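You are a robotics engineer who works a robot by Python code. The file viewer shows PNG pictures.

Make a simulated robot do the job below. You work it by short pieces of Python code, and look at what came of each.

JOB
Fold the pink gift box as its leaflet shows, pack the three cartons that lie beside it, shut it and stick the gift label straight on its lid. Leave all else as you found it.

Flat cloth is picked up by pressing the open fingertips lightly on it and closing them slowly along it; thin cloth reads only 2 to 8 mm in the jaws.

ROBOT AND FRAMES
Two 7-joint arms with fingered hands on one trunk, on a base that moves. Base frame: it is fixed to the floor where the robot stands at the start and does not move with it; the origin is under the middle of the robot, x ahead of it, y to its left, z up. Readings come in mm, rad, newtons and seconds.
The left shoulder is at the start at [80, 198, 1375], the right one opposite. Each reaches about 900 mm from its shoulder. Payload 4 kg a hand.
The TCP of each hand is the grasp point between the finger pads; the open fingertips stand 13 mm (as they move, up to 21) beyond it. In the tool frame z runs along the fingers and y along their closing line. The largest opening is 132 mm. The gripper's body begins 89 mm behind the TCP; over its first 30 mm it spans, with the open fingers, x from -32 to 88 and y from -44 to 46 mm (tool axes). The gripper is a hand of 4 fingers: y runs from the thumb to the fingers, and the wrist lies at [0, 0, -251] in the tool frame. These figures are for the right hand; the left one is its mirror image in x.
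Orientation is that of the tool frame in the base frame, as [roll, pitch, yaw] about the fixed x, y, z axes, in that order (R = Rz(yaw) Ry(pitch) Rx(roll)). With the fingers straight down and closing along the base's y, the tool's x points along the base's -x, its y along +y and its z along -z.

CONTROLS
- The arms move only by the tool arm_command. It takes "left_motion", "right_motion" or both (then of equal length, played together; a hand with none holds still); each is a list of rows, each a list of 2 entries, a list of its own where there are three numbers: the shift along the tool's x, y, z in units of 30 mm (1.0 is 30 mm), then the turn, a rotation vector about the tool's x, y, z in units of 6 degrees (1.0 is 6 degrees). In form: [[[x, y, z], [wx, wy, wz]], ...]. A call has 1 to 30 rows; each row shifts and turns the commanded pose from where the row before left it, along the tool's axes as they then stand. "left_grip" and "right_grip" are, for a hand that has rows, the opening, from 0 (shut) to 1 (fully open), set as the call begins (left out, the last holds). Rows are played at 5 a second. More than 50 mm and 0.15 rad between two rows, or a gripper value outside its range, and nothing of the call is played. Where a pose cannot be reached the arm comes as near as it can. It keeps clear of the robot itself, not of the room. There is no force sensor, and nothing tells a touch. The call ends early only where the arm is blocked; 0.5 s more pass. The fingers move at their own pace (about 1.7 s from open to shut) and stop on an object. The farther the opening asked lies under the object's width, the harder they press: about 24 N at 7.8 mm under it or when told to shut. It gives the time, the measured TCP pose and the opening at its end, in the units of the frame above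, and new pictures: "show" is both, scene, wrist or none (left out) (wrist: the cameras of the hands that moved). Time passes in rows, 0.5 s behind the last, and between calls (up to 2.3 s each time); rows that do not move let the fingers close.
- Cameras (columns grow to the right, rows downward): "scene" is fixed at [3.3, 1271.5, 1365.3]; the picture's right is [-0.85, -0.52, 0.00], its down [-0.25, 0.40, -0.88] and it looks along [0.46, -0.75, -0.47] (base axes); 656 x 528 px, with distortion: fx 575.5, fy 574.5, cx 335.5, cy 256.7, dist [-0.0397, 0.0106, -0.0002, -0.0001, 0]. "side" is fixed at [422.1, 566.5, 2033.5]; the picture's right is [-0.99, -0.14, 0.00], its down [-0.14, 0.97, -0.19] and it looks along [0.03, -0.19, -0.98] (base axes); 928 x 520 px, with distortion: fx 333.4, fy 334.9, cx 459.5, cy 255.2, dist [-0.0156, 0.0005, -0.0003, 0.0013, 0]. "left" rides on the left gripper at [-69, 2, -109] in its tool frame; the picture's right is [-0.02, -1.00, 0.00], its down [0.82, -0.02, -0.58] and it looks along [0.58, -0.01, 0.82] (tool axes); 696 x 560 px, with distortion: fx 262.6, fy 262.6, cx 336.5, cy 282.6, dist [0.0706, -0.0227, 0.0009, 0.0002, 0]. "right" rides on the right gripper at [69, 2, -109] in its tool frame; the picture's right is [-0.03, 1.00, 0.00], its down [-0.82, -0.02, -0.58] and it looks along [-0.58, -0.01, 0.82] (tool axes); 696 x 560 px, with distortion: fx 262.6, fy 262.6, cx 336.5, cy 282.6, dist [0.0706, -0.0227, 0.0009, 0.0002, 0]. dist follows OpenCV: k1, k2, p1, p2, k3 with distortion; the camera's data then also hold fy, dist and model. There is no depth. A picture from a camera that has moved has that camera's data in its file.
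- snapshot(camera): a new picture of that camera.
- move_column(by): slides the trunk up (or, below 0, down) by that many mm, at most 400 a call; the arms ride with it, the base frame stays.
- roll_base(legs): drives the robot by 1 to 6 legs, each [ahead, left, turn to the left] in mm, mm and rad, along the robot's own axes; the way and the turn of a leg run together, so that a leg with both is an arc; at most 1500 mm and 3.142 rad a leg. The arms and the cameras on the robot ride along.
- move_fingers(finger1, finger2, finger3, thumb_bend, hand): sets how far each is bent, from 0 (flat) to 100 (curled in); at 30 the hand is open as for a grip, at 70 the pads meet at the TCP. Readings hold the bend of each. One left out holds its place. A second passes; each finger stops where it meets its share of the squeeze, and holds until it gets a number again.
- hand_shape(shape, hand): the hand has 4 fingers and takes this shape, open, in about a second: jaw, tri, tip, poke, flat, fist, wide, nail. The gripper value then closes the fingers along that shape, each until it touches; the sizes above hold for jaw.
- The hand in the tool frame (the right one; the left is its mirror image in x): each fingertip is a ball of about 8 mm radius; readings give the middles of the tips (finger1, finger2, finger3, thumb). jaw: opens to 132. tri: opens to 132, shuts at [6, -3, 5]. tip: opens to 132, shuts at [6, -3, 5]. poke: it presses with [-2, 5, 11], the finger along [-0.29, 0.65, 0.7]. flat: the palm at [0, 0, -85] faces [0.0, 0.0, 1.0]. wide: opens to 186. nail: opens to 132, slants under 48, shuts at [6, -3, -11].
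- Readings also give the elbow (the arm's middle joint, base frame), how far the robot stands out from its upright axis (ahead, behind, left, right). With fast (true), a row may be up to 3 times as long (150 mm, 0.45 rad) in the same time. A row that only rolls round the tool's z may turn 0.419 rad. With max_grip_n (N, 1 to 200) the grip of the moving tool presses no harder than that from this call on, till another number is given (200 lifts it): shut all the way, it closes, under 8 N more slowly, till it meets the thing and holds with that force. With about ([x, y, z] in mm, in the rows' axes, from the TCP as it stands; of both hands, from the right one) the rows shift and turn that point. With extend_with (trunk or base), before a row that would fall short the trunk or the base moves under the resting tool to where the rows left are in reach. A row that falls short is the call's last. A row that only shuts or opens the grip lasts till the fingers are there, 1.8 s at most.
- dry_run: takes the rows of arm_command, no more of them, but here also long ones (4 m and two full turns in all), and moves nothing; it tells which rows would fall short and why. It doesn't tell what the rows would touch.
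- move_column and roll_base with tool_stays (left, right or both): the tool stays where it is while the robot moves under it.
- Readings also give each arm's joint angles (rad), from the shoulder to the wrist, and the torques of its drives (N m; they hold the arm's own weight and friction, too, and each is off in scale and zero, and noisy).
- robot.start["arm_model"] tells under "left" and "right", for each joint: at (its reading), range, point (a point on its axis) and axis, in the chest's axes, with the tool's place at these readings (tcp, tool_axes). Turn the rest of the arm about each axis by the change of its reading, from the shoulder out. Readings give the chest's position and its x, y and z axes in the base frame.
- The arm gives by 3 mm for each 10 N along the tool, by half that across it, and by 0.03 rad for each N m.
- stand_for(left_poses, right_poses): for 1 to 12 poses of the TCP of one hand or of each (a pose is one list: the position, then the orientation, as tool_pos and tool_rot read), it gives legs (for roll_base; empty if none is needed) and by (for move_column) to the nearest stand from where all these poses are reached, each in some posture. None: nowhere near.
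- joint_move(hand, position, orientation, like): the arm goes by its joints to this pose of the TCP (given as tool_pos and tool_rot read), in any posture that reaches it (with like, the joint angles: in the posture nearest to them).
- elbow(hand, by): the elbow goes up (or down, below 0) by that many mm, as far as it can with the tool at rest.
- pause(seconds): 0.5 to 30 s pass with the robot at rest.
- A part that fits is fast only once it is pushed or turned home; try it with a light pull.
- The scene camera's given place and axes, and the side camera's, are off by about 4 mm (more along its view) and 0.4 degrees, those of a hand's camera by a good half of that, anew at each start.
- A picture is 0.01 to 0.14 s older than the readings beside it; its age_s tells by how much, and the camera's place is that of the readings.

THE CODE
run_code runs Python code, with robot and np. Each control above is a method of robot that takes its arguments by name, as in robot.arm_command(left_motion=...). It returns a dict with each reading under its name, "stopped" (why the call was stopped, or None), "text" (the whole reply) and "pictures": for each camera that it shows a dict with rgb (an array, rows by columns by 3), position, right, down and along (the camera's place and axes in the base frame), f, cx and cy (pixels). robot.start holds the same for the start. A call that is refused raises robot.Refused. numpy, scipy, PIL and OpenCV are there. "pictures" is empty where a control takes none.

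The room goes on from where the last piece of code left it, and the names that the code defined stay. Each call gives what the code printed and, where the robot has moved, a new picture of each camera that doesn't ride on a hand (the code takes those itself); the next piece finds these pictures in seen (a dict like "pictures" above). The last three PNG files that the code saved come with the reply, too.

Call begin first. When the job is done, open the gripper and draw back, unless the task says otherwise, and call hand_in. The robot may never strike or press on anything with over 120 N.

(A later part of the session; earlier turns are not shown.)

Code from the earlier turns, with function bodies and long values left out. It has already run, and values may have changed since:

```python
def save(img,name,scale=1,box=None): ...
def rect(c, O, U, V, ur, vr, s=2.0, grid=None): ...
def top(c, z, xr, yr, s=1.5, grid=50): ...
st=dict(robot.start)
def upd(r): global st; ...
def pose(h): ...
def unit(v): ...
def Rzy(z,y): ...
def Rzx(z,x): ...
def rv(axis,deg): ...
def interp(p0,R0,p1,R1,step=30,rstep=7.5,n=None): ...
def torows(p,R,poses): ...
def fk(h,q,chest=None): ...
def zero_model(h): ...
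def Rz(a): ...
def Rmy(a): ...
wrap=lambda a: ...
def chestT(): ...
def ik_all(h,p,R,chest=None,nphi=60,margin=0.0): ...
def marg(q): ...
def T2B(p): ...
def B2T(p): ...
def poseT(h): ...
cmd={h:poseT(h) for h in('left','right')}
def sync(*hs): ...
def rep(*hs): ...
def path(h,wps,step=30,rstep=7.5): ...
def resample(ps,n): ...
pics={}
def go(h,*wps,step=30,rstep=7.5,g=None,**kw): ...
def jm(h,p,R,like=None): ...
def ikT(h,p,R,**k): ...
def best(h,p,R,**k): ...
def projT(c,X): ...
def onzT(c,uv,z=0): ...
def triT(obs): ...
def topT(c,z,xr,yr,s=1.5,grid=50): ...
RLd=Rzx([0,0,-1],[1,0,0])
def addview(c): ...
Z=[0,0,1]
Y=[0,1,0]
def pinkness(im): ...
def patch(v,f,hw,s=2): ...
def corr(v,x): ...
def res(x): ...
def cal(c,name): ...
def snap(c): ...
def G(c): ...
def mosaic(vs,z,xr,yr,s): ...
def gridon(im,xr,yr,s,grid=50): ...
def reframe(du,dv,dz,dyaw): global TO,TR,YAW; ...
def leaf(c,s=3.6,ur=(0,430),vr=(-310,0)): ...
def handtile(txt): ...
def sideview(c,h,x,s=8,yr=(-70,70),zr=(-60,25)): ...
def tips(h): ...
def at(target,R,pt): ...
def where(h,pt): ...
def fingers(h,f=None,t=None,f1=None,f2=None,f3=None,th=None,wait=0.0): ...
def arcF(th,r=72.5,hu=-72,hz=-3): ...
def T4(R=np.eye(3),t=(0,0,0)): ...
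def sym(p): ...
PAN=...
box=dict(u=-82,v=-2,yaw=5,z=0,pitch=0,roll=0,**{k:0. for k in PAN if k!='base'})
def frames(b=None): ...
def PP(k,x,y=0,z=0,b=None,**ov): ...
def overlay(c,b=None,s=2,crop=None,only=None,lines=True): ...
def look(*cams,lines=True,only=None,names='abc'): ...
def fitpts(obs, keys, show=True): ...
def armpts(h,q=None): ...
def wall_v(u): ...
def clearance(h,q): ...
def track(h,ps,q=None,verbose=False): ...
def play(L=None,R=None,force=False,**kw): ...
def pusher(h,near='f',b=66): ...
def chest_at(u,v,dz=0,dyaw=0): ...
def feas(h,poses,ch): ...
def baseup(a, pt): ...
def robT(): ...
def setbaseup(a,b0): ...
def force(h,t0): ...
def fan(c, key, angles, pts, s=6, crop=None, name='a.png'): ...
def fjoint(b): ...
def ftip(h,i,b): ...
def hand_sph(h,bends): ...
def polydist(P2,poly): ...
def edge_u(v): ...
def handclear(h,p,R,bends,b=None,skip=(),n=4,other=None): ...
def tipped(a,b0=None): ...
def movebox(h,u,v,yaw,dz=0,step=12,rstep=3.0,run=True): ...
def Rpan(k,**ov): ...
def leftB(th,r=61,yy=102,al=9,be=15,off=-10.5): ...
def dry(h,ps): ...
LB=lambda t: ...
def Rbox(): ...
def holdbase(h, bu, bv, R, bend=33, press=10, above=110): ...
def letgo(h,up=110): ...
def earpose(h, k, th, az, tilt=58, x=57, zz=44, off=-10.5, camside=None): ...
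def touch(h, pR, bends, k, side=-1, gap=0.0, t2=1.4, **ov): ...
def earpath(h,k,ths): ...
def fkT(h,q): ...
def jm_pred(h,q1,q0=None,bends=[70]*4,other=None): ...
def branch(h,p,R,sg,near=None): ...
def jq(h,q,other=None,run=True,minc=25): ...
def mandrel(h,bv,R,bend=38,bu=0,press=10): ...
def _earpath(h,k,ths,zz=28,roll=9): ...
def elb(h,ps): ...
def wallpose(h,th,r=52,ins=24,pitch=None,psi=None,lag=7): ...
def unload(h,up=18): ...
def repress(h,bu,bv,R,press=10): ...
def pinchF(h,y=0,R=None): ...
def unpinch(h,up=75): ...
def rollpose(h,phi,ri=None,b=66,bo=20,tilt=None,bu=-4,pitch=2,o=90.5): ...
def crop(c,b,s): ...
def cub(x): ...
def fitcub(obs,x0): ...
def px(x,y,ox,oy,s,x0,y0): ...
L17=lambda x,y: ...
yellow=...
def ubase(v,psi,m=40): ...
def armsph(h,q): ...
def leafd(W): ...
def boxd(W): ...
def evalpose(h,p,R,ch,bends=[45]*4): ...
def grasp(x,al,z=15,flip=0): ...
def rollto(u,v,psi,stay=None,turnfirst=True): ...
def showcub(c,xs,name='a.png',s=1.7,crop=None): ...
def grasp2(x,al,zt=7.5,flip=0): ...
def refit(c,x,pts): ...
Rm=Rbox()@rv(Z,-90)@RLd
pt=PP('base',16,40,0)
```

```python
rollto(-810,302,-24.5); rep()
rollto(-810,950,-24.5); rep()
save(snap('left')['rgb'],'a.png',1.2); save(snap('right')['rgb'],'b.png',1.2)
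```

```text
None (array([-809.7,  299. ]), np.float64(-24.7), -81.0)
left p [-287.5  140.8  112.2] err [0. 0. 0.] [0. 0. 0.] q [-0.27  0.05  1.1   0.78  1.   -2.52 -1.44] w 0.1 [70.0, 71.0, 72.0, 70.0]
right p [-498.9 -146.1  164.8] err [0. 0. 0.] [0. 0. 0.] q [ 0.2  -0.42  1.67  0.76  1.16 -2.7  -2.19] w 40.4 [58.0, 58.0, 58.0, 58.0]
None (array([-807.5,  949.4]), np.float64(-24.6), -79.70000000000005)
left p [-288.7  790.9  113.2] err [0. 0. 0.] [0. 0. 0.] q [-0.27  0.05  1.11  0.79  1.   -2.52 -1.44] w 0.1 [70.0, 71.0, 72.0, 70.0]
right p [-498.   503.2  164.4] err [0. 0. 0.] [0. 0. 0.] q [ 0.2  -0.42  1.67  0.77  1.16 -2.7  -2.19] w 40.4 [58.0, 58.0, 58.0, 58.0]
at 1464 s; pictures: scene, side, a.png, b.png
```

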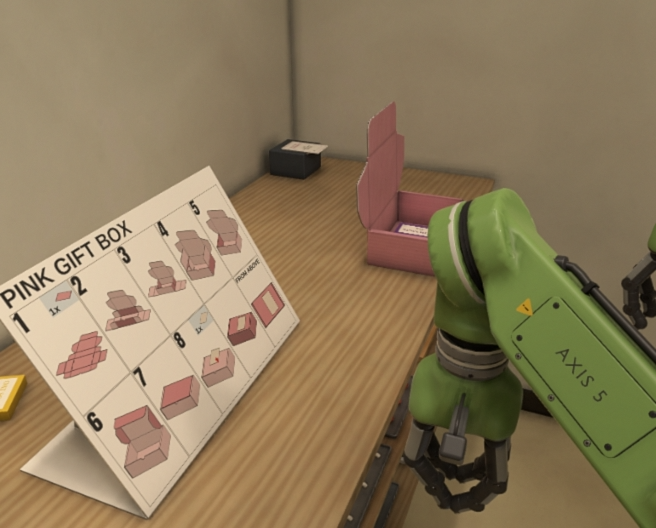

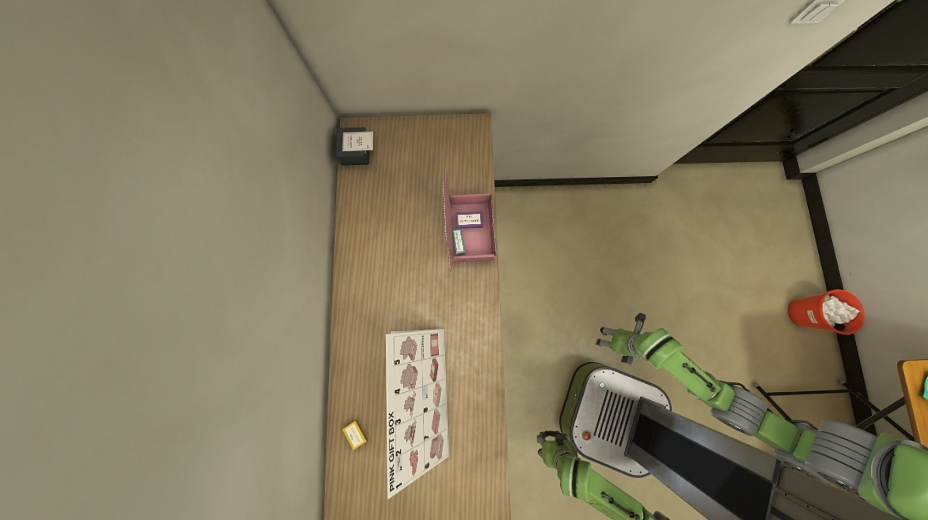

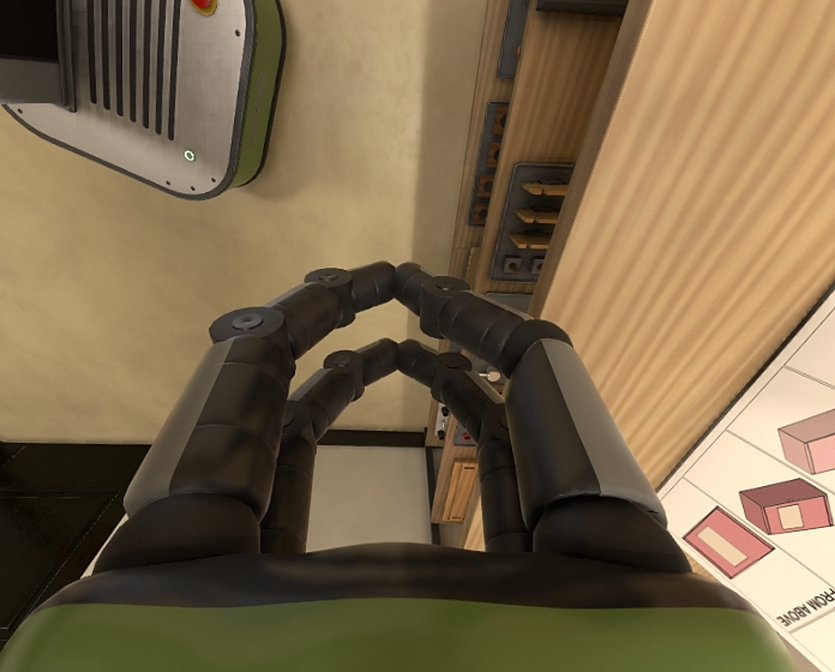

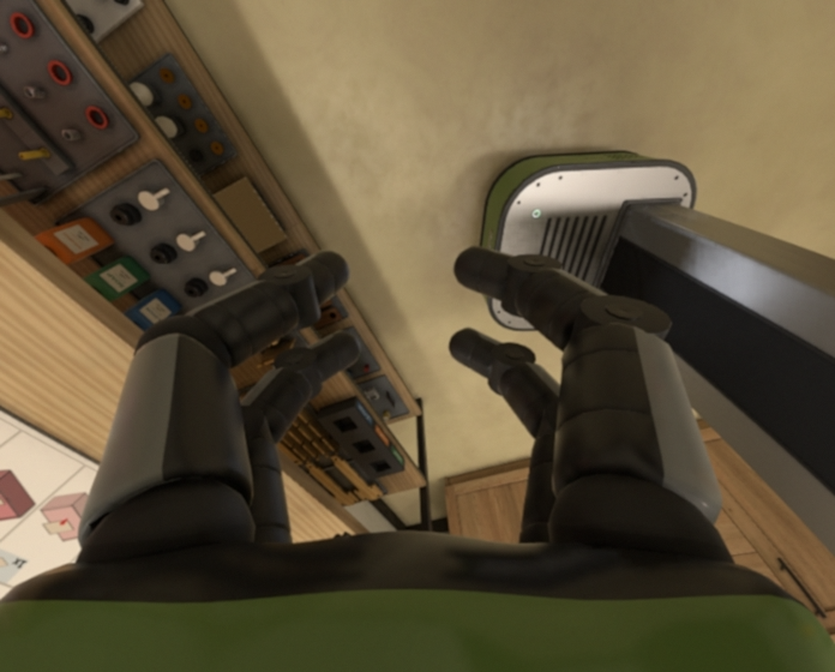

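```python
cR=pics['right']; cS=snap('side'); cC=snap('scene')
print('leg',onzT(cR,(421/1.2,399/1.2),-802),'cab',onzT(cR,(446/1.2,477/1.2),-802),onzT(cR,(525/1.2,458/1.2),-802),onzT(cR,(700/1.2,420/1.2),-802))
print('bottom left',onzT(cC,(148,518),-2),onzT(cS,(450,457),-2),'stand',onzT(cC,(22,468),-2))
print('top left',triT([(cS,(388,497)),(cC,(0,313))]),'top right',triT([(cS,(386,336)),(cC,(209,167))]))
for psi,v,dz in ((-70,1100,-170),(-70,1140,-190),(-75,1140,-170)):
    ch=chest_at(ubase(v,psi),v,dz,psi)
    print(psi,v,dz,round(ubase(v,psi)),[[evalpose('left',*grasp2(yellow,al,zt=10,flip=f),ch) for al in (48,56)] for f in (0,-8)])
```

```text
leg [-107.1 1498.5 -802. ] cab [  32.29 2169.83 -802.  ] [-439.85 2183.02 -802.  ] [-1279.32  2219.6   -802.  ]
bottom left [ 33.37 858.89  -2.  ] [ 25.1  866.99  -2.  ] stand [224.94 855.9   -2.  ]
top left (array([177.47, 859.34, 245.33]), array([7.5, 7.5])) top right (array([175.62, 445.87, 264.12]), array([1.9, 1.9]))
-70 1100 -170 -492 [[(0.72, 21, 577, 596), (0.68, 33, 579, 589)], [(0.39, 37, 579, 613), (0.51, 52, 582, 609)]]
-70 1140 -190 -491 [[(0.62, 24, 577, 600), (0.74, 33, 579, 592)], [(0.46, 40, 579, 616), (0.41, 55, 582, 610)]]
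-75 1140 -170 -481 [[(0.71, 23, 577, 594), (0.73, 33, 579, 587)], [(0.41, 39, 579, 610), (0.49, 54, 582, 605)]]
at 1464 s; pictures: none, as the robot has not moved
```

```python
rollto(-780,1130,-24.6)
R1=rv(Z,-70)@rv(Y,-25)@RLd
go('left',(np.array([-60,1030,90.]),R1),step=25,g=0.62); rep('left')
rollto(-780,1130,-72,'left'); rep()
R2=rv(Z,-66)@rv(Y,-45)@RLd
go('left',(np.array([80,990,80.]),R2),step=25); rep('left')
rollto(-640,1130,-72,'left')
go('left',(np.array([220,980,75.]),R2),step=25); rep('left')
print(B2T(st['left_elbow']),evalpose('left',*cmd['left'],chestT()))
```

```text
None (array([-782.7, 1130.4]), np.float64(-24.8), -79.79999999999995)
left p [ -59.6 1027.7   87.9] err [ 0.4 -2.3 -2.1] [-0.   0.1 -0.1] q [ 0.16  0.48  0.59  0.71  0.93 -1.83 -1.92] w 80.8 [45.0, 45.0, 45.0, 46.0]
None (array([-782.9, 1132.4]), np.float64(-71.7), -80.20000000000005)
left p [ -59.3 1033.4   87.6] err [0. 0. 0.] [0. 0. 0.] q [ 1.28  0.07  0.89  0.92  1.16 -2.15 -1.98] w 80.8 [45.0, 45.0, 45.0, 46.0]
right p [-894.4  601.3  167.3] err [0. 0. 0.] [0. 0. 0.] q [ 0.2  -0.42  1.67  0.76  1.16 -2.7  -2.19] w 40.4 [58.0, 58.0, 58.0, 58.0]
left p [ 79.6 989.8  78.2] err [-0.4 -0.2 -1.8] [ 0.3  0.3 -0.3] q [ 1.31  0.72  0.3   0.52  1.21 -1.54 -2.46] w 80.8 [45.0, 45.0, 45.0, 46.0]
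None (array([-640.3, 1128.3]), np.float64(-71.7), -79.29999999999995)
left p [219.6 978.1  74.6] err [-0.4 -1.9 -0.4] [-0.   0.1  0.1] q [ 1.29  0.69  0.31  0.54  1.21 -1.53 -2.45] w 80.8 [45.0, 45.0, 45.0, 46.0]
[-157.22 1131.57  298.4 ] (0.58, 71, 711, 620)
at 1482 s; pictures: scene, side
```

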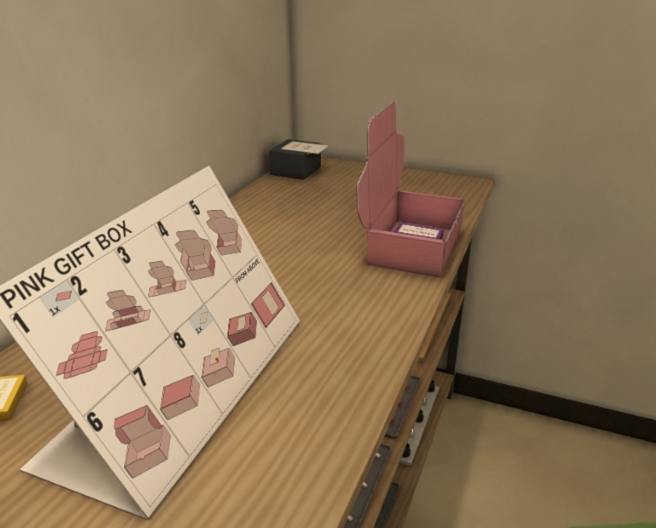

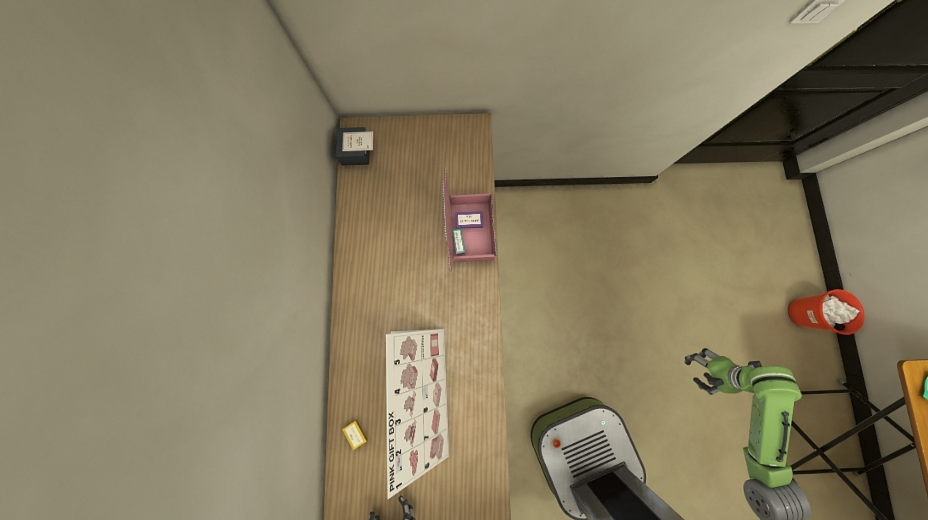

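```python
rollto(-497,1130,-72,'left')
r=upd(robot.move_column(by=-85,tool_stays='left')); sync(); print(r['stopped'],robT())
pY,RY=grasp2(yellow,52,zt=12,flip=-4)
ps=path('left',[(np.array([320,930,70.]),RY),(pY+[-5,12,38],RY)],20,7)
print([evalpose('left',*x,chestT()) for x in ps[::2]],evalpose('left',pY,RY,chestT()))
play(L=ps); rep('left')
cL=snap('left'); showcub(cL,[yellow]);
```

```text
None (array([-495.8, 1133.2]), np.float64(-71.5), -79.5)
None (array([-496. , 1133.2]), np.float64(-71.5), -156.5999999999999)
[(0.58, 62, 707, 471), (0.61, 52, 703, 500), (0.64, 59, 700, 530), (0.68, 59, 684, 549), (0.75, 46, 654, 558), (0.74, 47, 625, 570), (0.57, 53, 596, 584)] (0.52, 39, 579, 613)
left p [346.2 782.1  66.8] err [ 1.1 -0.  -0.5] [ 0.2 -0.  -0.2] q [ 0.96  0.58  0.42  0.74  1.05 -1.32 -2.12] w 80.8 [45.0, 45.0, 45.0, 46.0]
at 1492 s; pictures: scene, side, a.png
```

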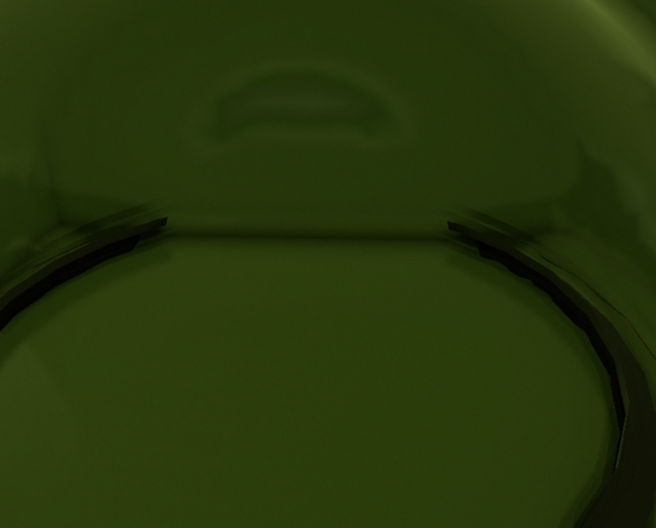

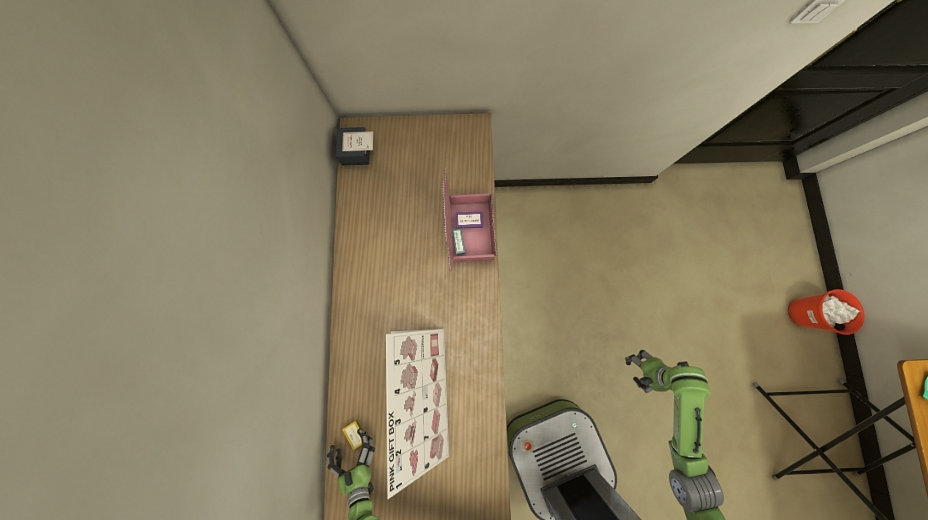

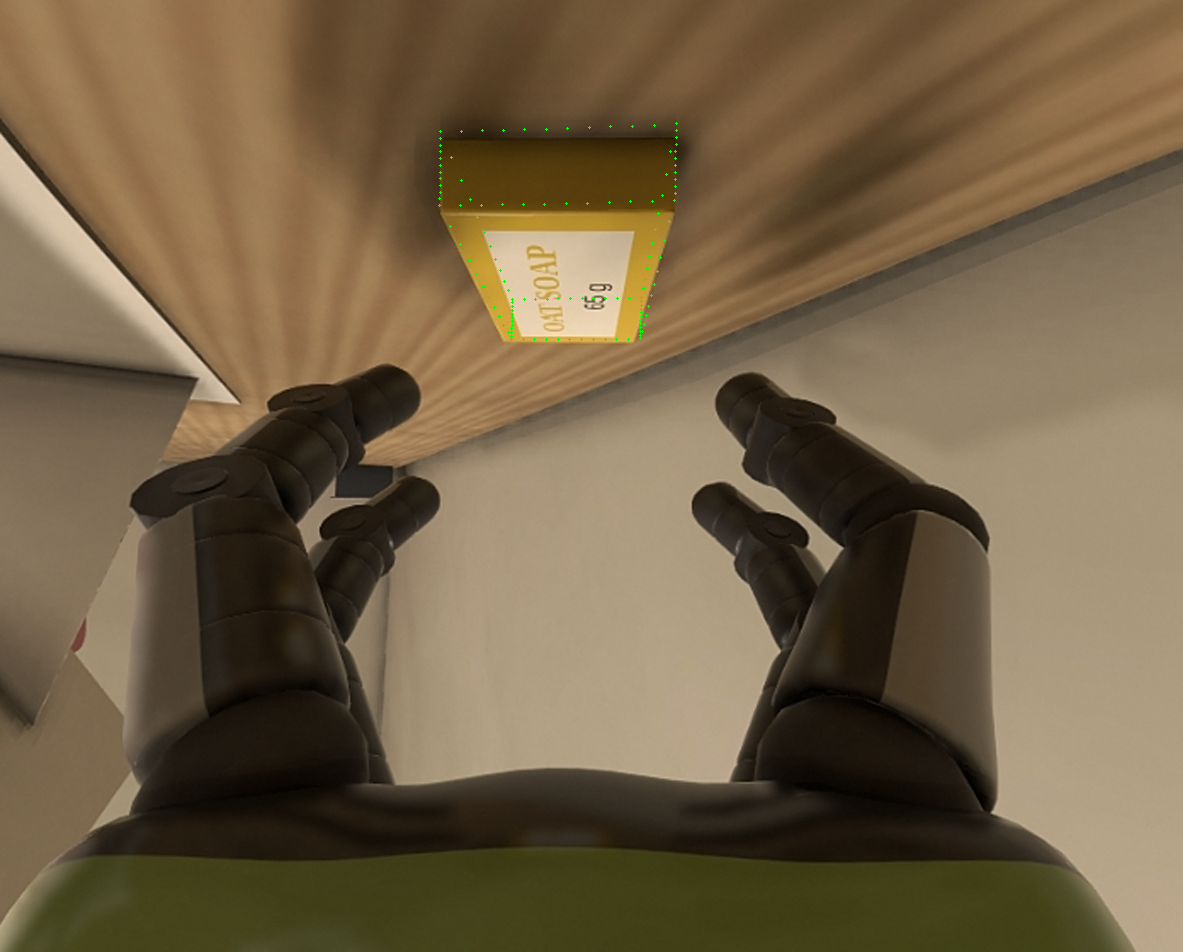

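```python
pY=pY+[-0.5,-1,0]
go('left',(pY+[0,0,12],RY),step=8); go('left',(pY,RY),step=3); rep('left')
fingers('left',f1=50,th=50,wait=0.5); print(st['left_bend'],st['left_fingertips'])
save(snap('left')['rgb'],'b.png',1.2)
fingers('left',f1=68,th=68,wait=0.8); rep('left'); print(st['left_fingertips'])
go('left',(pY+[0,0,7],RY),step=2.5); rep('left')
showcub(snap('left'),[yellow]);
```

```text
left p [350.8 768.6  29.5] err [ 1.2 -0.5  0.2] [ 0.2 -0.  -0.2] q [ 0.94  0.67  0.29  0.65  1.04 -1.18 -2.24] w 80.8 [45.0, 45.0, 45.0, 46.0]
[50.0, 45.0, 45.0, 50.0] [[-17.8, 41.1, 4.8], [17.9, 48.8, 5.0], [18.9, -48.9, 4.7], [-17.8, -41.2, 5.7]]
left p [350.8 768.8  30. ] err [ 1.2 -0.4  0.7] [ 0.1  0.  -0.2] q [ 0.94  0.67  0.29  0.65  1.04 -1.18 -2.24] w 48.0 [48.0, 45.0, 45.0, 65.0]
[[-17.5, 43.6, 7.5], [17.9, 48.8, 5.0], [18.9, -48.9, 4.7], [-18.2, -19.1, 6.3]]
left p [351.  768.3  35.7] err [ 1.3 -0.8 -0.6] [ 0.2 -0.  -0.2] q [ 0.94  0.66  0.31  0.66  1.04 -1.2  -2.22] w 48.0 [48.0, 45.0, 45.0, 65.0]
at 1498 s; pictures: scene, side, b.png, a.png
```

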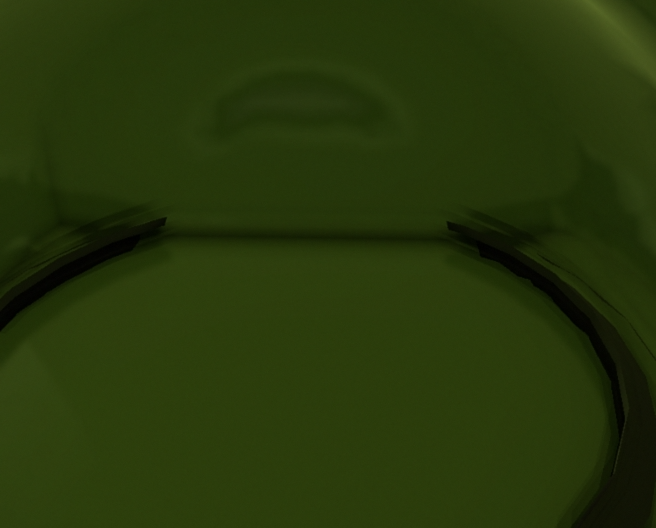

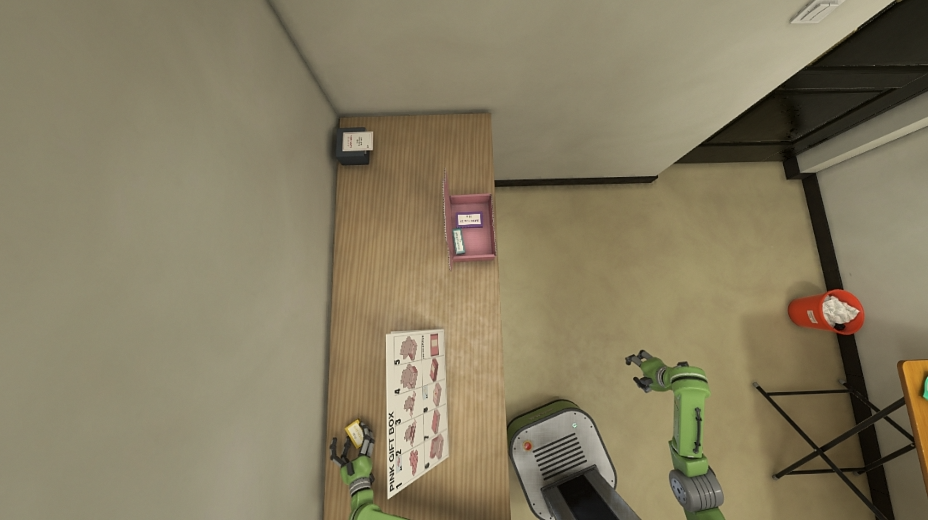

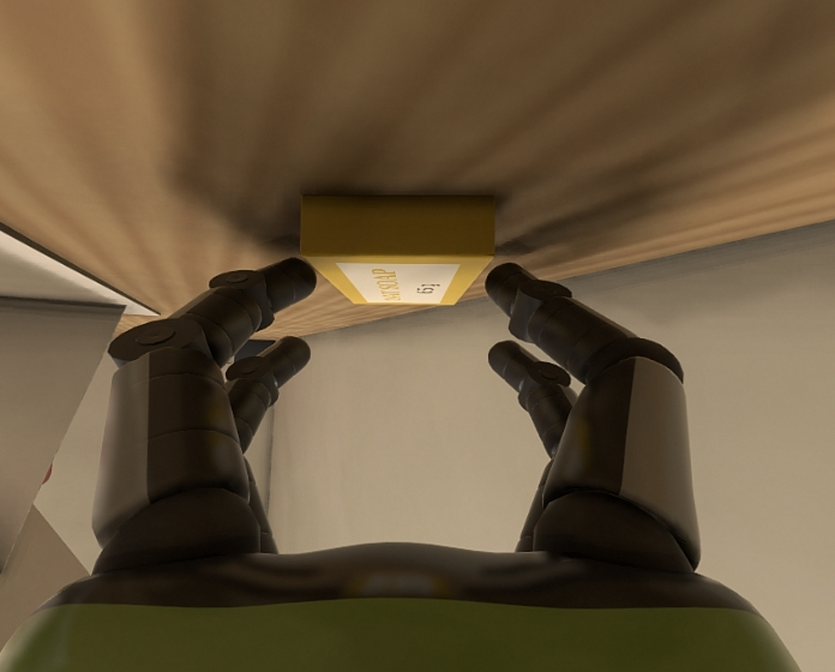

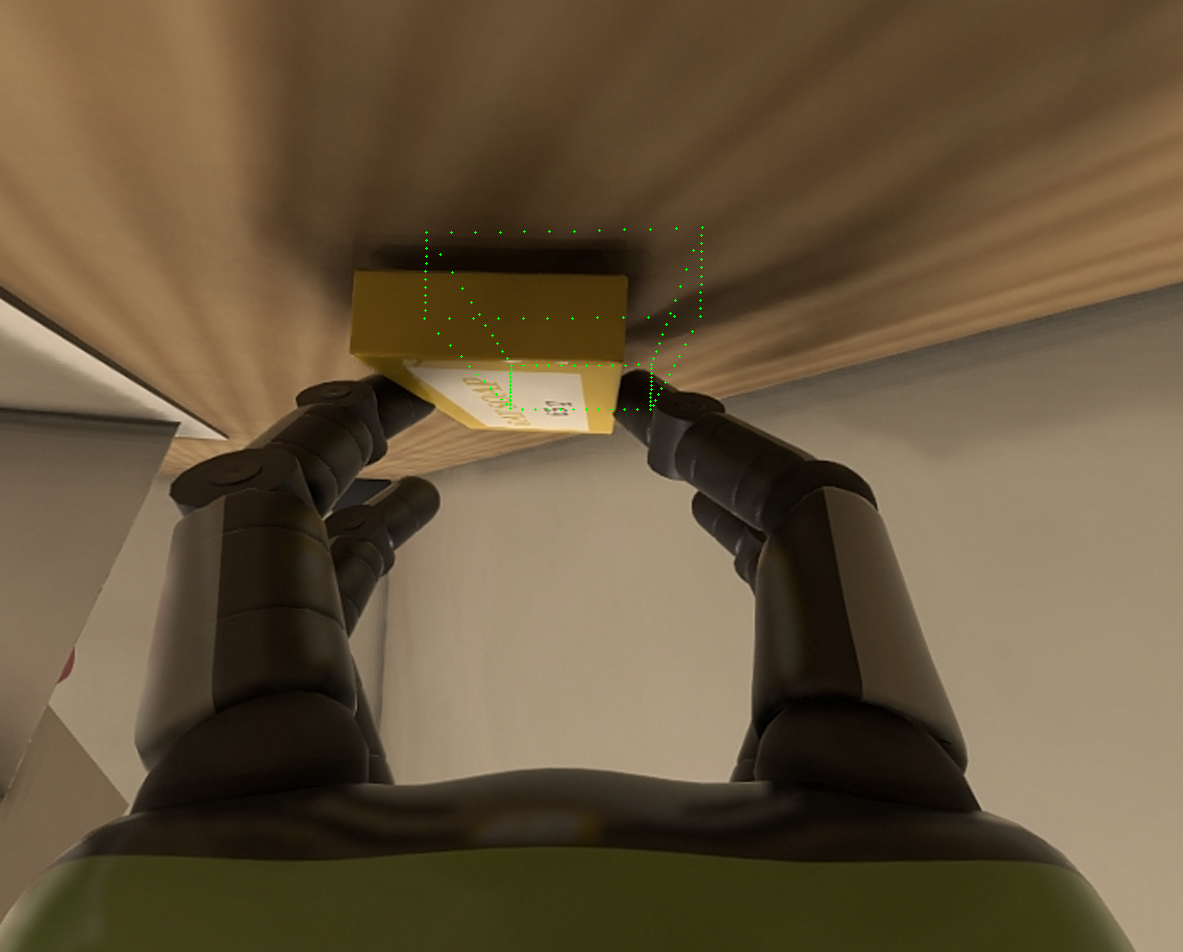

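```python
p,R=cmd['left']; z=p[2]+2
ps=path('left',[(np.array([315,900,z]),R),(np.array([225,1010,z]),R)],14,7)
print([evalpose('left',*x,chestT()) for x in ps[::3]])
play(L=ps); rep('left')
save(snap('left')['rgb'],'b.png',1.2)
go('left',(np.array([225,1010,28.5]),R),step=2.5); rep('left')
fingers('left',f1=40,th=48,wait=0.6)
go('left',(np.array([222,1015,75.]),R),step=8)
go('left',(np.array([208,1012,70.]),rv(Z,-60)@RLd),step=15,g=0.65); rep('left')
cL=snap('left'); save(cL['rgb'],'a.png',1.7)
```

```text
[(0.61, 49, 586, 600), (0.7, 42, 614, 582), (0.65, 34, 643, 565), (0.71, 42, 674, 551), (0.65, 41, 691, 527), (0.58, 54, 710, 504), (0.51, 80, 730, 484)]
left p [ 225.8 1008.6   37.9] err [ 0.8 -1.4 -0.4] [ 0.2 -0.1 -0.1] q [ 1.41 -0.07  0.72  1.23  1.44 -1.86 -2.11] w 48.0 [48.0, 45.0, 45.0, 65.0]
left p [ 224.9 1009.3   28.9] err [-0.1 -0.7  0.4] [-0.   0.  -0.2] q [ 1.41 -0.06  0.71  1.23  1.43 -1.84 -2.13] w 48.0 [47.0, 45.0, 45.0, 65.0]
left p [ 207.8 1010.9   69.9] err [-0.2 -1.1 -0.1] [ 0.1 -0.1 -0.2] q [ 1.03  0.22  1.04  0.74  1.11 -2.65 -1.3 ] w 85.0 [44.0, 44.0, 44.0, 44.0]
at 1509 s; pictures: scene, side, b.png, a.png
```

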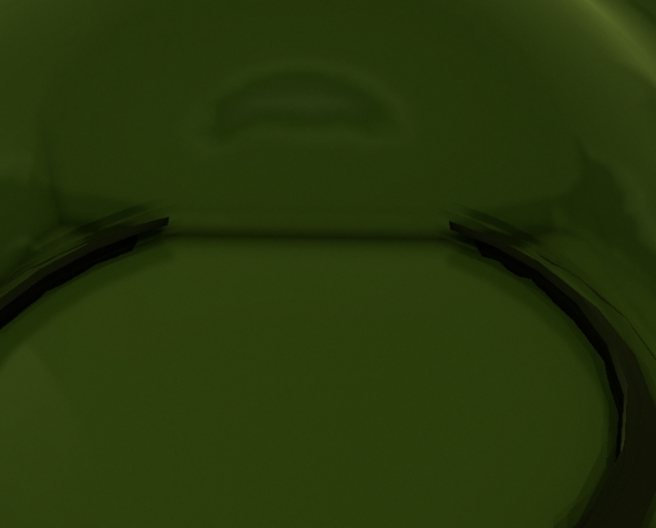

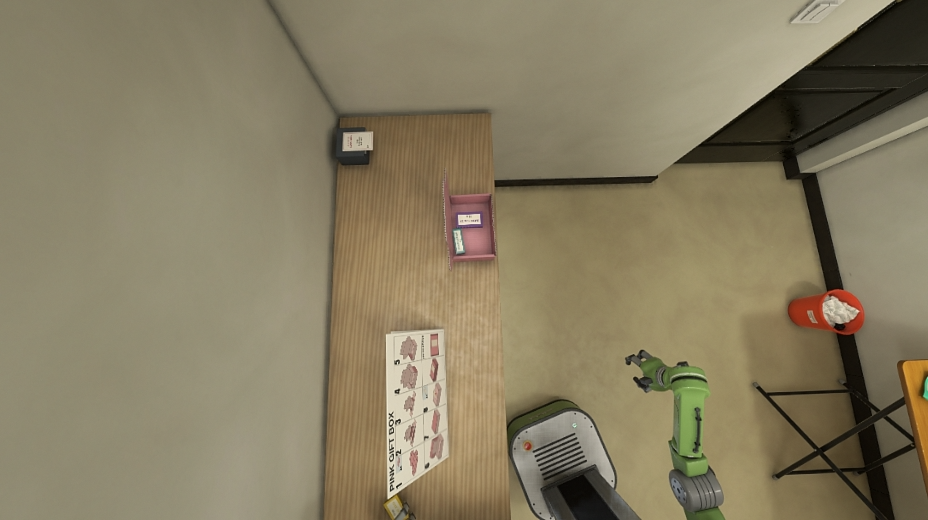

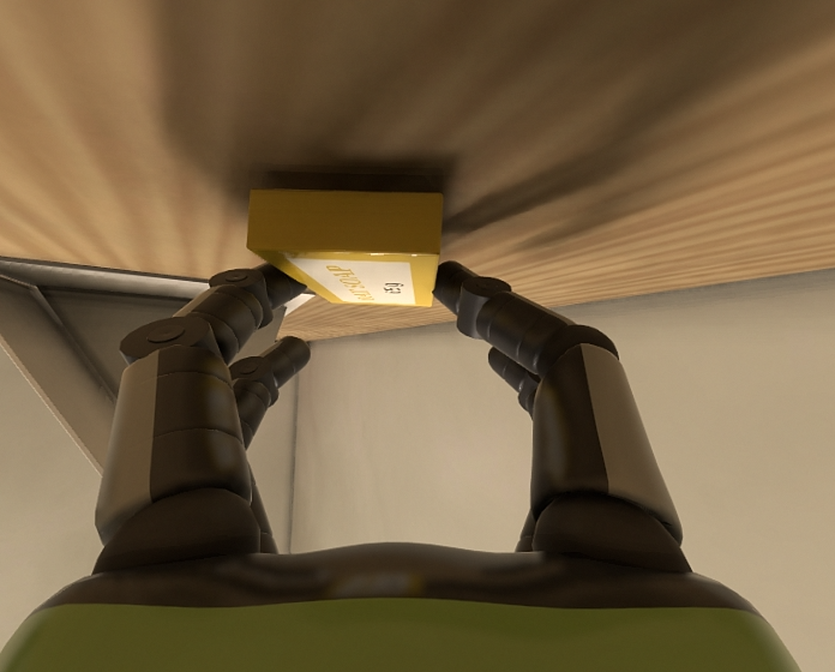

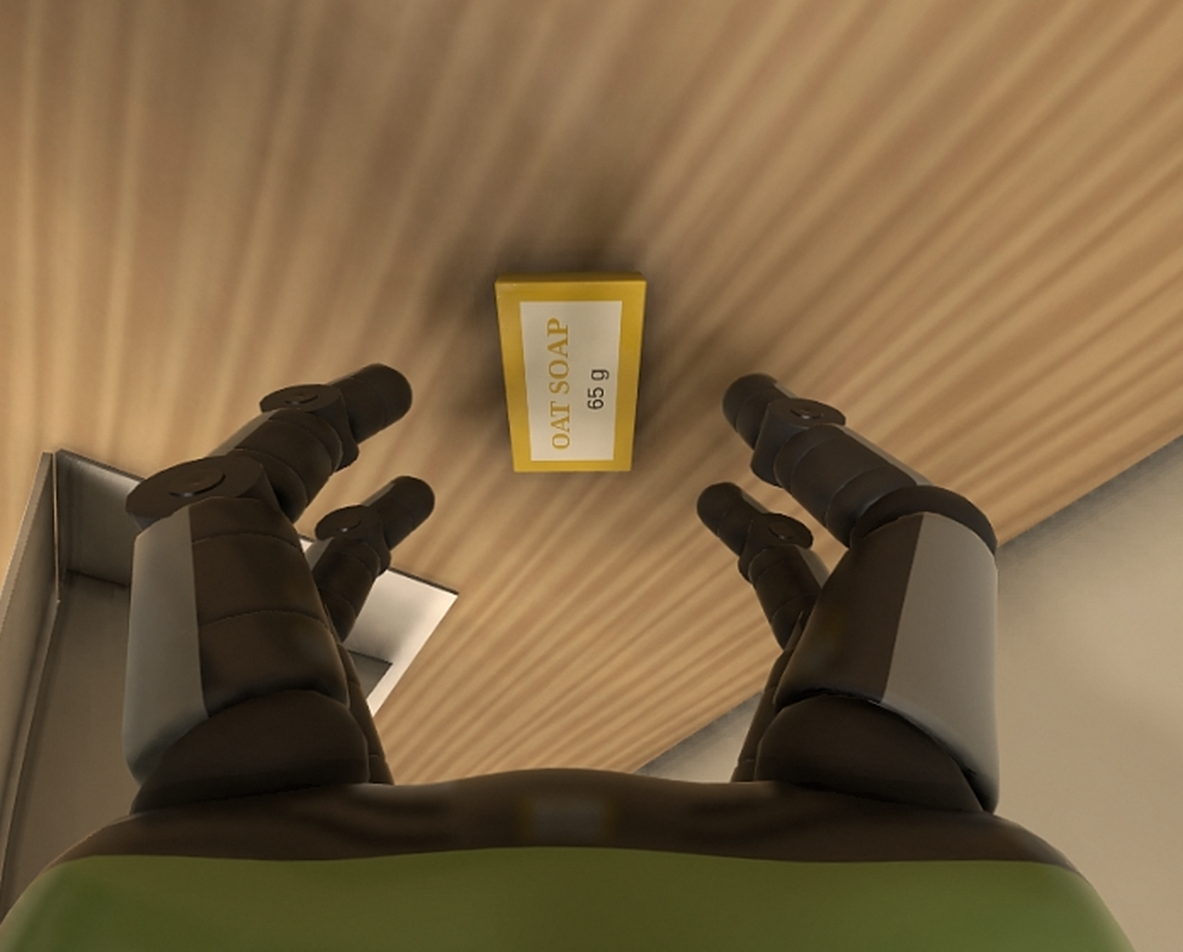

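```python
yellow=refit(cL,np.array([208,1012,-60,80,51,16.3]),[((-1,-1,1),(496,281)),((-1,1,1),(646,280)),((1,1,1),(632,470)),((1,-1,1),(514,471))])
pg,Rg=grasp(yellow,0,z=14.5)
go('left',(pg+[0,0,25],Rg),step=12); go('left',(pg,Rg),step=4); rep('left')
play(L=[cmd['left']]*6,lg=0,max_grip_n=14); rep('left'); print(st['left_fingertips'])
go('left',(pg+[0,0,20],Rg),step=5); go('left',(pg+[-10,10,45],Rg),step=15); rep('left')
save(snap('left')['rgb'],'a.png',1.2)
if st['left_width']>40:
    r=upd(robot.move_column(by=75)); sync(); rep('left')
    rollto(-700,1133,-71.5); rep('left')
    go('left',(np.array([-80,1030,115.]),rv(Z,-75)@RLd),step=15); rep('left')
    rollto(-645,1010,-25,'left'); rep()
```

```text
[ 211.1 1010.4  -58.3] [ 0.5 -0.5 -0.4 -0.8 -1.5  1.   1.4  1. ]
left p [ 211.8 1010.2   14.3] err [ 0.7 -0.2 -0.2] [-0.2 -0.1 -0.2] q [ 1.03  0.24  0.84  0.84  0.96 -2.46 -1.42] w 85.0 [44.0, 44.0, 44.0, 44.0]
left p [ 211.8 1010.1   14.1] err [ 0.7 -0.3 -0.4] [-0.2 -0.1 -0.2] q [ 1.03  0.23  0.84  0.84  0.96 -2.46 -1.42] w 46.8 [56.0, 56.0, 56.0, 56.0]
[[-17.9, 31.0, 5.6], [18.6, 30.4, 5.1], [18.2, -30.8, 5.8], [-18.3, -31.5, 4.9]]
left p [ 202.3 1019.5   59.7] err [ 1.2 -0.9  0.2] [-0.1 -0.3 -0.3] q [ 1.05  0.17  1.05  0.77  1.09 -2.63 -1.3 ] w 46.8 [56.0, 56.0, 56.0, 56.0]
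left p [ 201.6 1021.2  134.1] err [0. 0. 0.] [0. 0. 0.] q [ 1.05  0.15  1.12  0.7   1.07 -2.6  -1.33] w 46.8 [56.0, 56.0, 56.0, 56.0]
None (array([-698.3, 1137. ]), np.float64(-71.6), -94.0)
left p [  -2.8 1020.8  134.9] err [0. 0. 0.] [0. 0. 0.] q [ 1.05  0.15  1.12  0.7   1.07 -2.6  -1.33] w 46.8 [56.0, 56.0, 56.0, 56.0]
left p [ -79.5 1029.4  114.8] err [ 0.5 -0.6 -0.2] [-0.2  0.5  0.2] q [ 1.03 -0.27  1.35  0.89  1.06 -2.59 -1.6 ] w 46.8 [56.0, 56.0, 56.0, 56.0]
None (array([-648.1, 1004.3]), np.float64(-25.2), -83.29999999999995)
left p [ -80.1 1030.7  115.2] err [0. 0. 0.] [0. 0. 0.] q [ 0.15 -0.24  1.38  0.8   1.02 -2.54 -1.58] w 46.9 [56.0, 56.0, 56.0, 55.0]
right p [-341.5  559.2  156.5] err [0. 0. 0.] [0. 0. 0.] q [ 0.21 -0.42  1.63  0.81  1.16 -2.7  -2.19] w 40.4 [58.0, 58.0, 58.0, 58.0]
at 1533 s; pictures: scene, side, a.png
```

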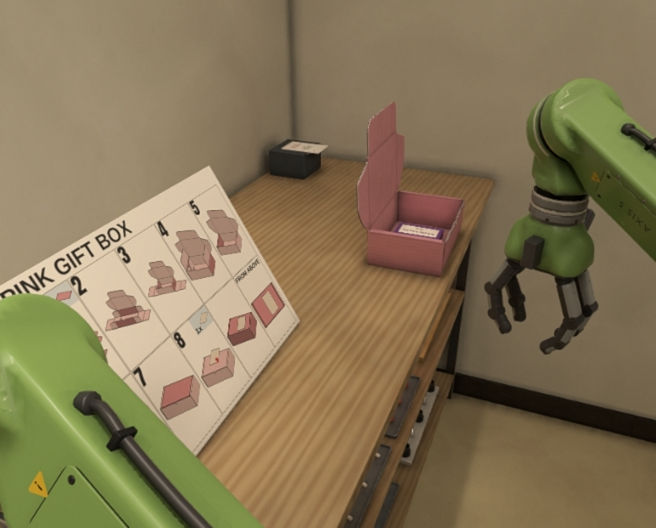

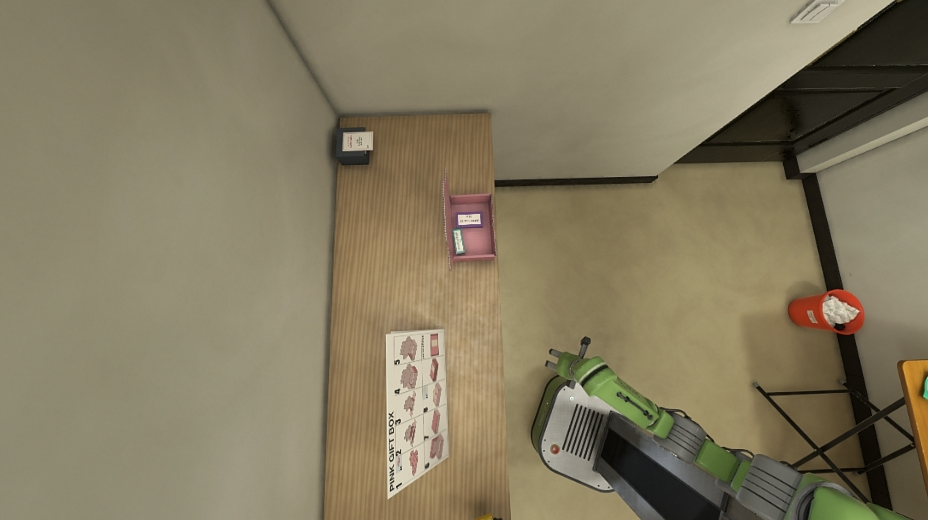

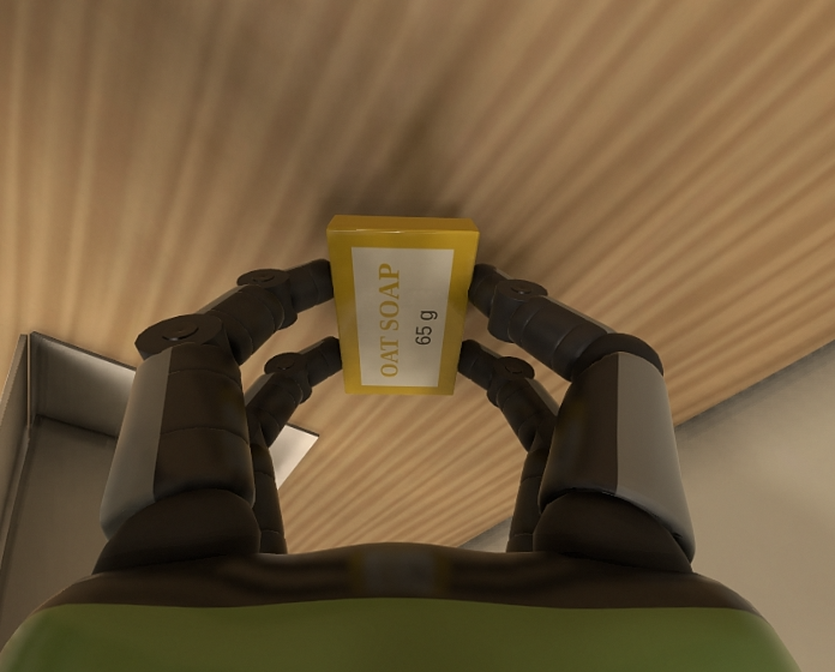

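```python
SC=(330,80,500,290); SD=(425,160,515,280)
def look(*cams,lines=True,only=None,names='abc'):
    for c,n in zip(cams,names):
        cc=snap(c)
        im=overlay(cc,s={'scene':5,'side':8}.get(c,1.7),crop={'scene':SC,'side':SD}.get(c),only=only,lines=lines)
        save(im,n+'.png')
box.update(u=-95.5,yaw=-0.8,v=85)
look('scene','side')
rollto(-645,320,-25.2); rep()
```

```text
None (array([-646.9,  326.2]), np.float64(-25.2), -83.09999999999991)
left p [-79.3 349.6 115.6] err [0. 0. 0.] [0. 0. 0.] q [ 0.15 -0.23  1.38  0.8   1.02 -2.54 -1.58] w 46.9 [56.0, 56.0, 56.0, 55.0]
right p [-339.4 -124.7  155.7] err [0. 0. 0.] [0. 0. 0.] q [ 0.2  -0.41  1.63  0.8   1.16 -2.7  -2.19] w 40.4 [58.0, 58.0, 58.0, 58.0]
at 1537 s; pictures: scene, side, a.png, b.png
```

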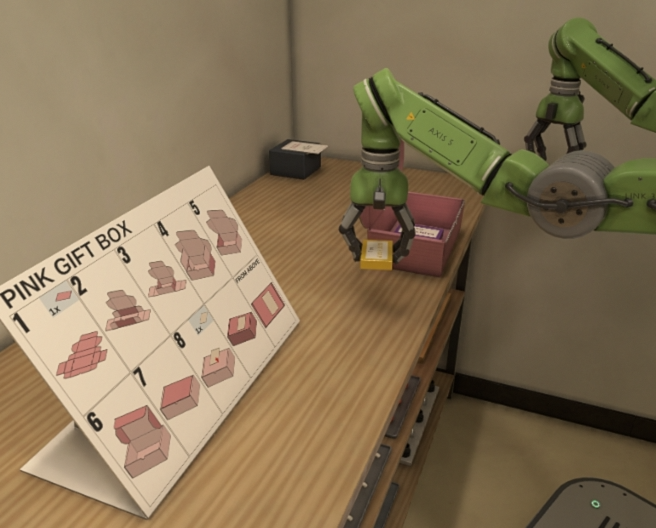

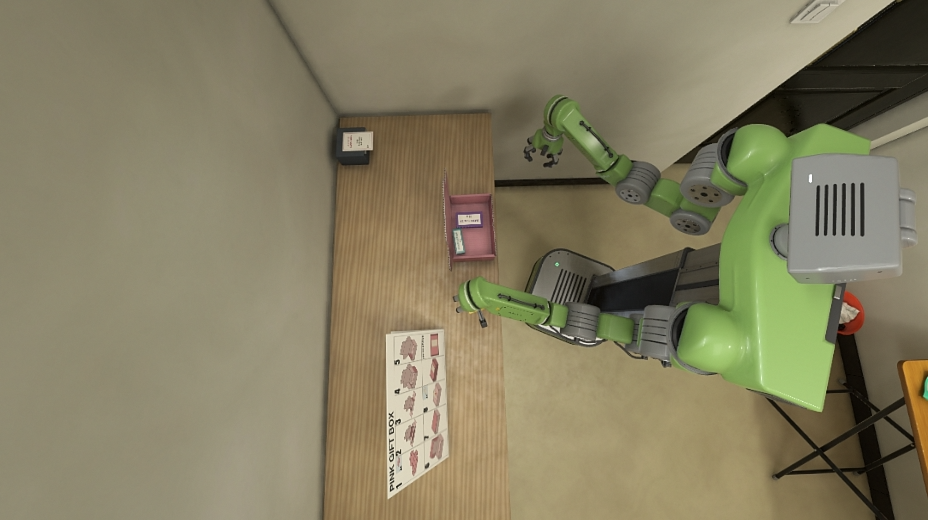

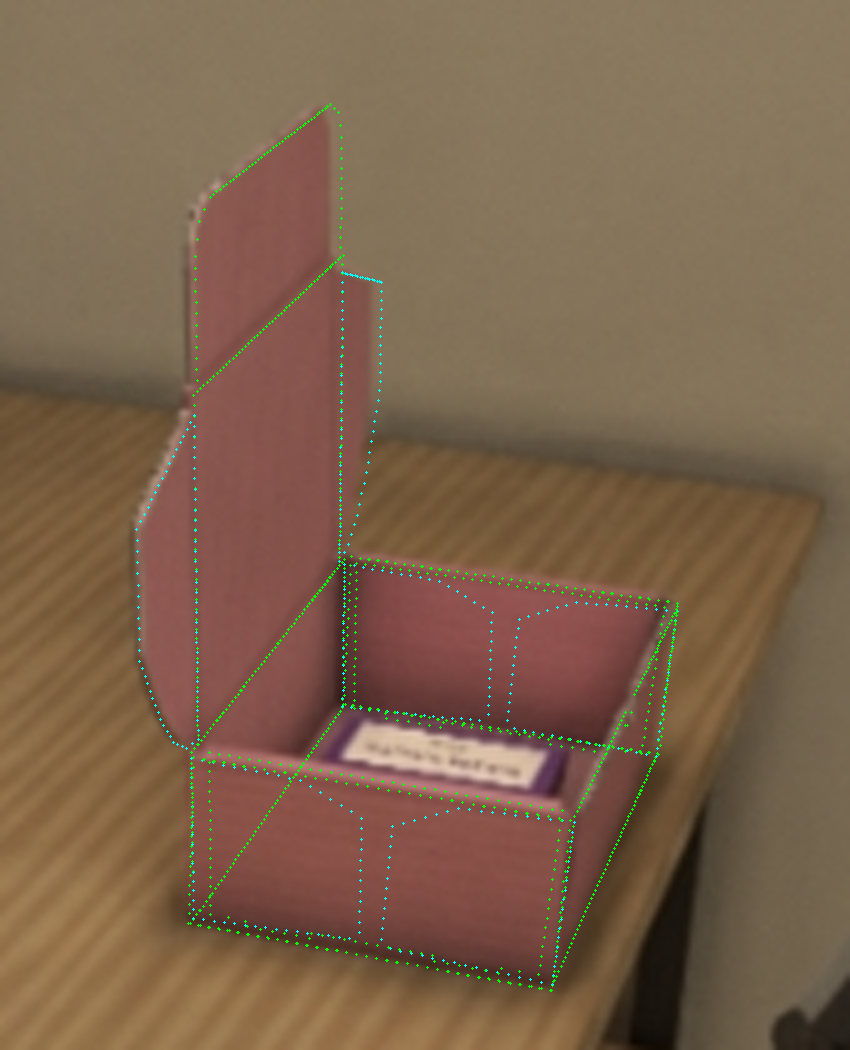

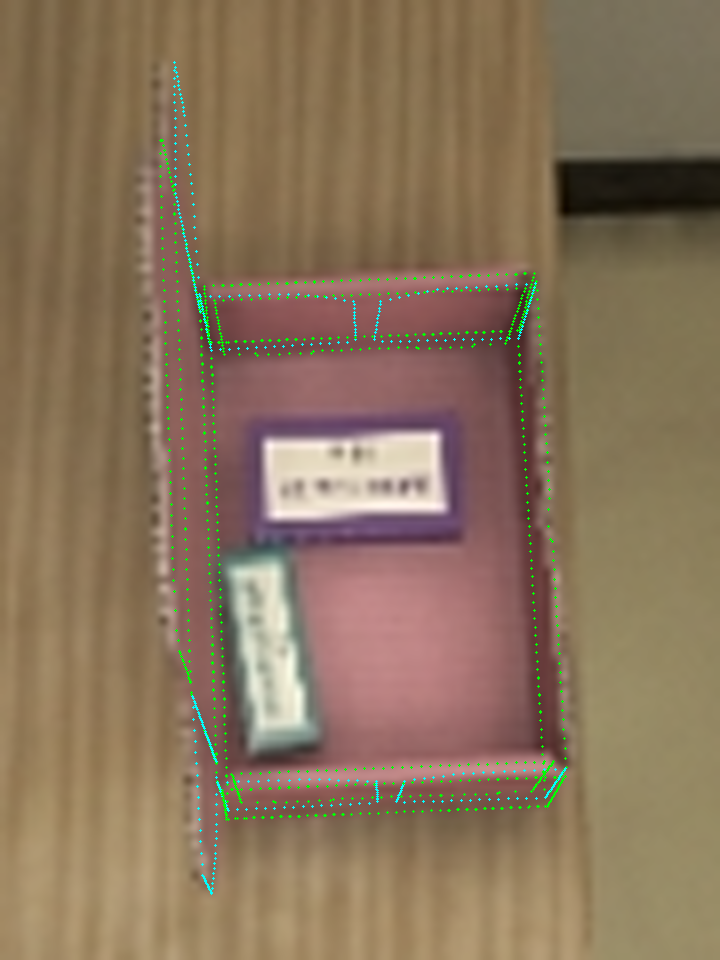

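```python
import inspect
print(box); print(PAN)
look('scene','side','left')
```

```text
{'u': -95.5, 'v': 85, 'yaw': -0.8, 'z': 0, 'pitch': 0, 'roll': 0, 'F': 88.5, 'B': 87.5, 'eFL': 90, 'eFR': 90, 'eBL': 90, 'eBR': 90, 'lid': 0, 'tuck': 0.0, 'dL': 0.0, 'dR': 0.0, 'oL': 90, 'sL': 90, 'iL': 90, 'oR': 90, 'sR': 90, 'iR': 90}
{'base': (None, (0, 0), 0, [(74.3, 116.5), (-74.3, 116.5), (-74.3, -116.5), (74.3, -116.5)]), 'F': ('base', (-74.3, 0), 180, [(0, 112.5), (75, 112.5), (75, 10), (68, 7), (65, 0), (68, -7), (75, -10), (75, -112.5), (0, -112.5)]), 'B': ('base', (74.3, 0), 0, [(0, 112.5), (75, 112.5), (75, -112.5), (0, -112.5)]), 'eFL': ('F', (0, -112.5), -90, [(0, 0.5), (66, 1.5), (70, 5), (70, 56), (45, 69), (0, 72.5)]), 'eFR': ('F', (0, 112.5), 90, [(0, -0.5), (66, -1.5), (70, -5), (70, -56), (45, -69), (0, -72.5)]), 'eBL': ('B', (0, 112.5), 90, [(0, -0.5), (66, -1.5), (70, -5), (70, -56), (45, -69), (0, -72.5)]), 'eBR': ('B', (0, -112.5), -90, [(0, 0.5), (66, 1.5), (70, 5), (70, 56), (45, 69), (0, 72.5)]), 'lid': ('B', (75, 0), 0, [(0, 104), (145, 104), (145, -104), (0, -104)]), 'tuck': ('lid', (145, 0), 0, [(0, 100), (52, 100), (64, 95), (70, 82), (70, -82), (64, -95), (52, -100), (0, -100)]), 'dL': ('lid', (0, 104), 90, [(0, -2), (15, -5), (30, -14), (45, -30), (67, -63), (67, -115), (0, -137)]), 'dR': ('lid', (0, -104), -90, [(0, 2), (15, 5), (30, 14), (45, 30), (67, 63), (67, 115), (0, 137)]), 'oL': ('base', (0, 116.5), 90, [(0, 75), (75, 75.5), (75, -75.5), (0, -75)]), 'sL': ('oL', (75, 0), 0, [(0, 71), (7, 71), (7, -71), (0, -71)]), 'iL': ('sL', (7, 0), 0, [(0, 71), (73, 68), (73, 53), (75.5, 52), (75.5, 26), (73, 25), (73, -25), (75.5, -26), (75.5, -52), (73, -53), (73, -68), (0, -71)]), 'oR': ('base', (0, -116.5), -90, [(0, 75), (75, 75.5), (75, -75.5), (0, -75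)]), 'sR': ('oR', (75, 0), 0, [(0, 71), (7, 71), (7, -71), (0, -71)]), 'iR': ('sR', (7, 0), 0, [(0, 71), (73, 68), (73, 53), (75.5, 52), (75.5, 26), (73, 25), (73, -25), (75.5, -26), (75.5, -52), (73, -53), (73, -68), (0, -71)])}
at 1537 s; pictures: a.png, b.png, c.png
```

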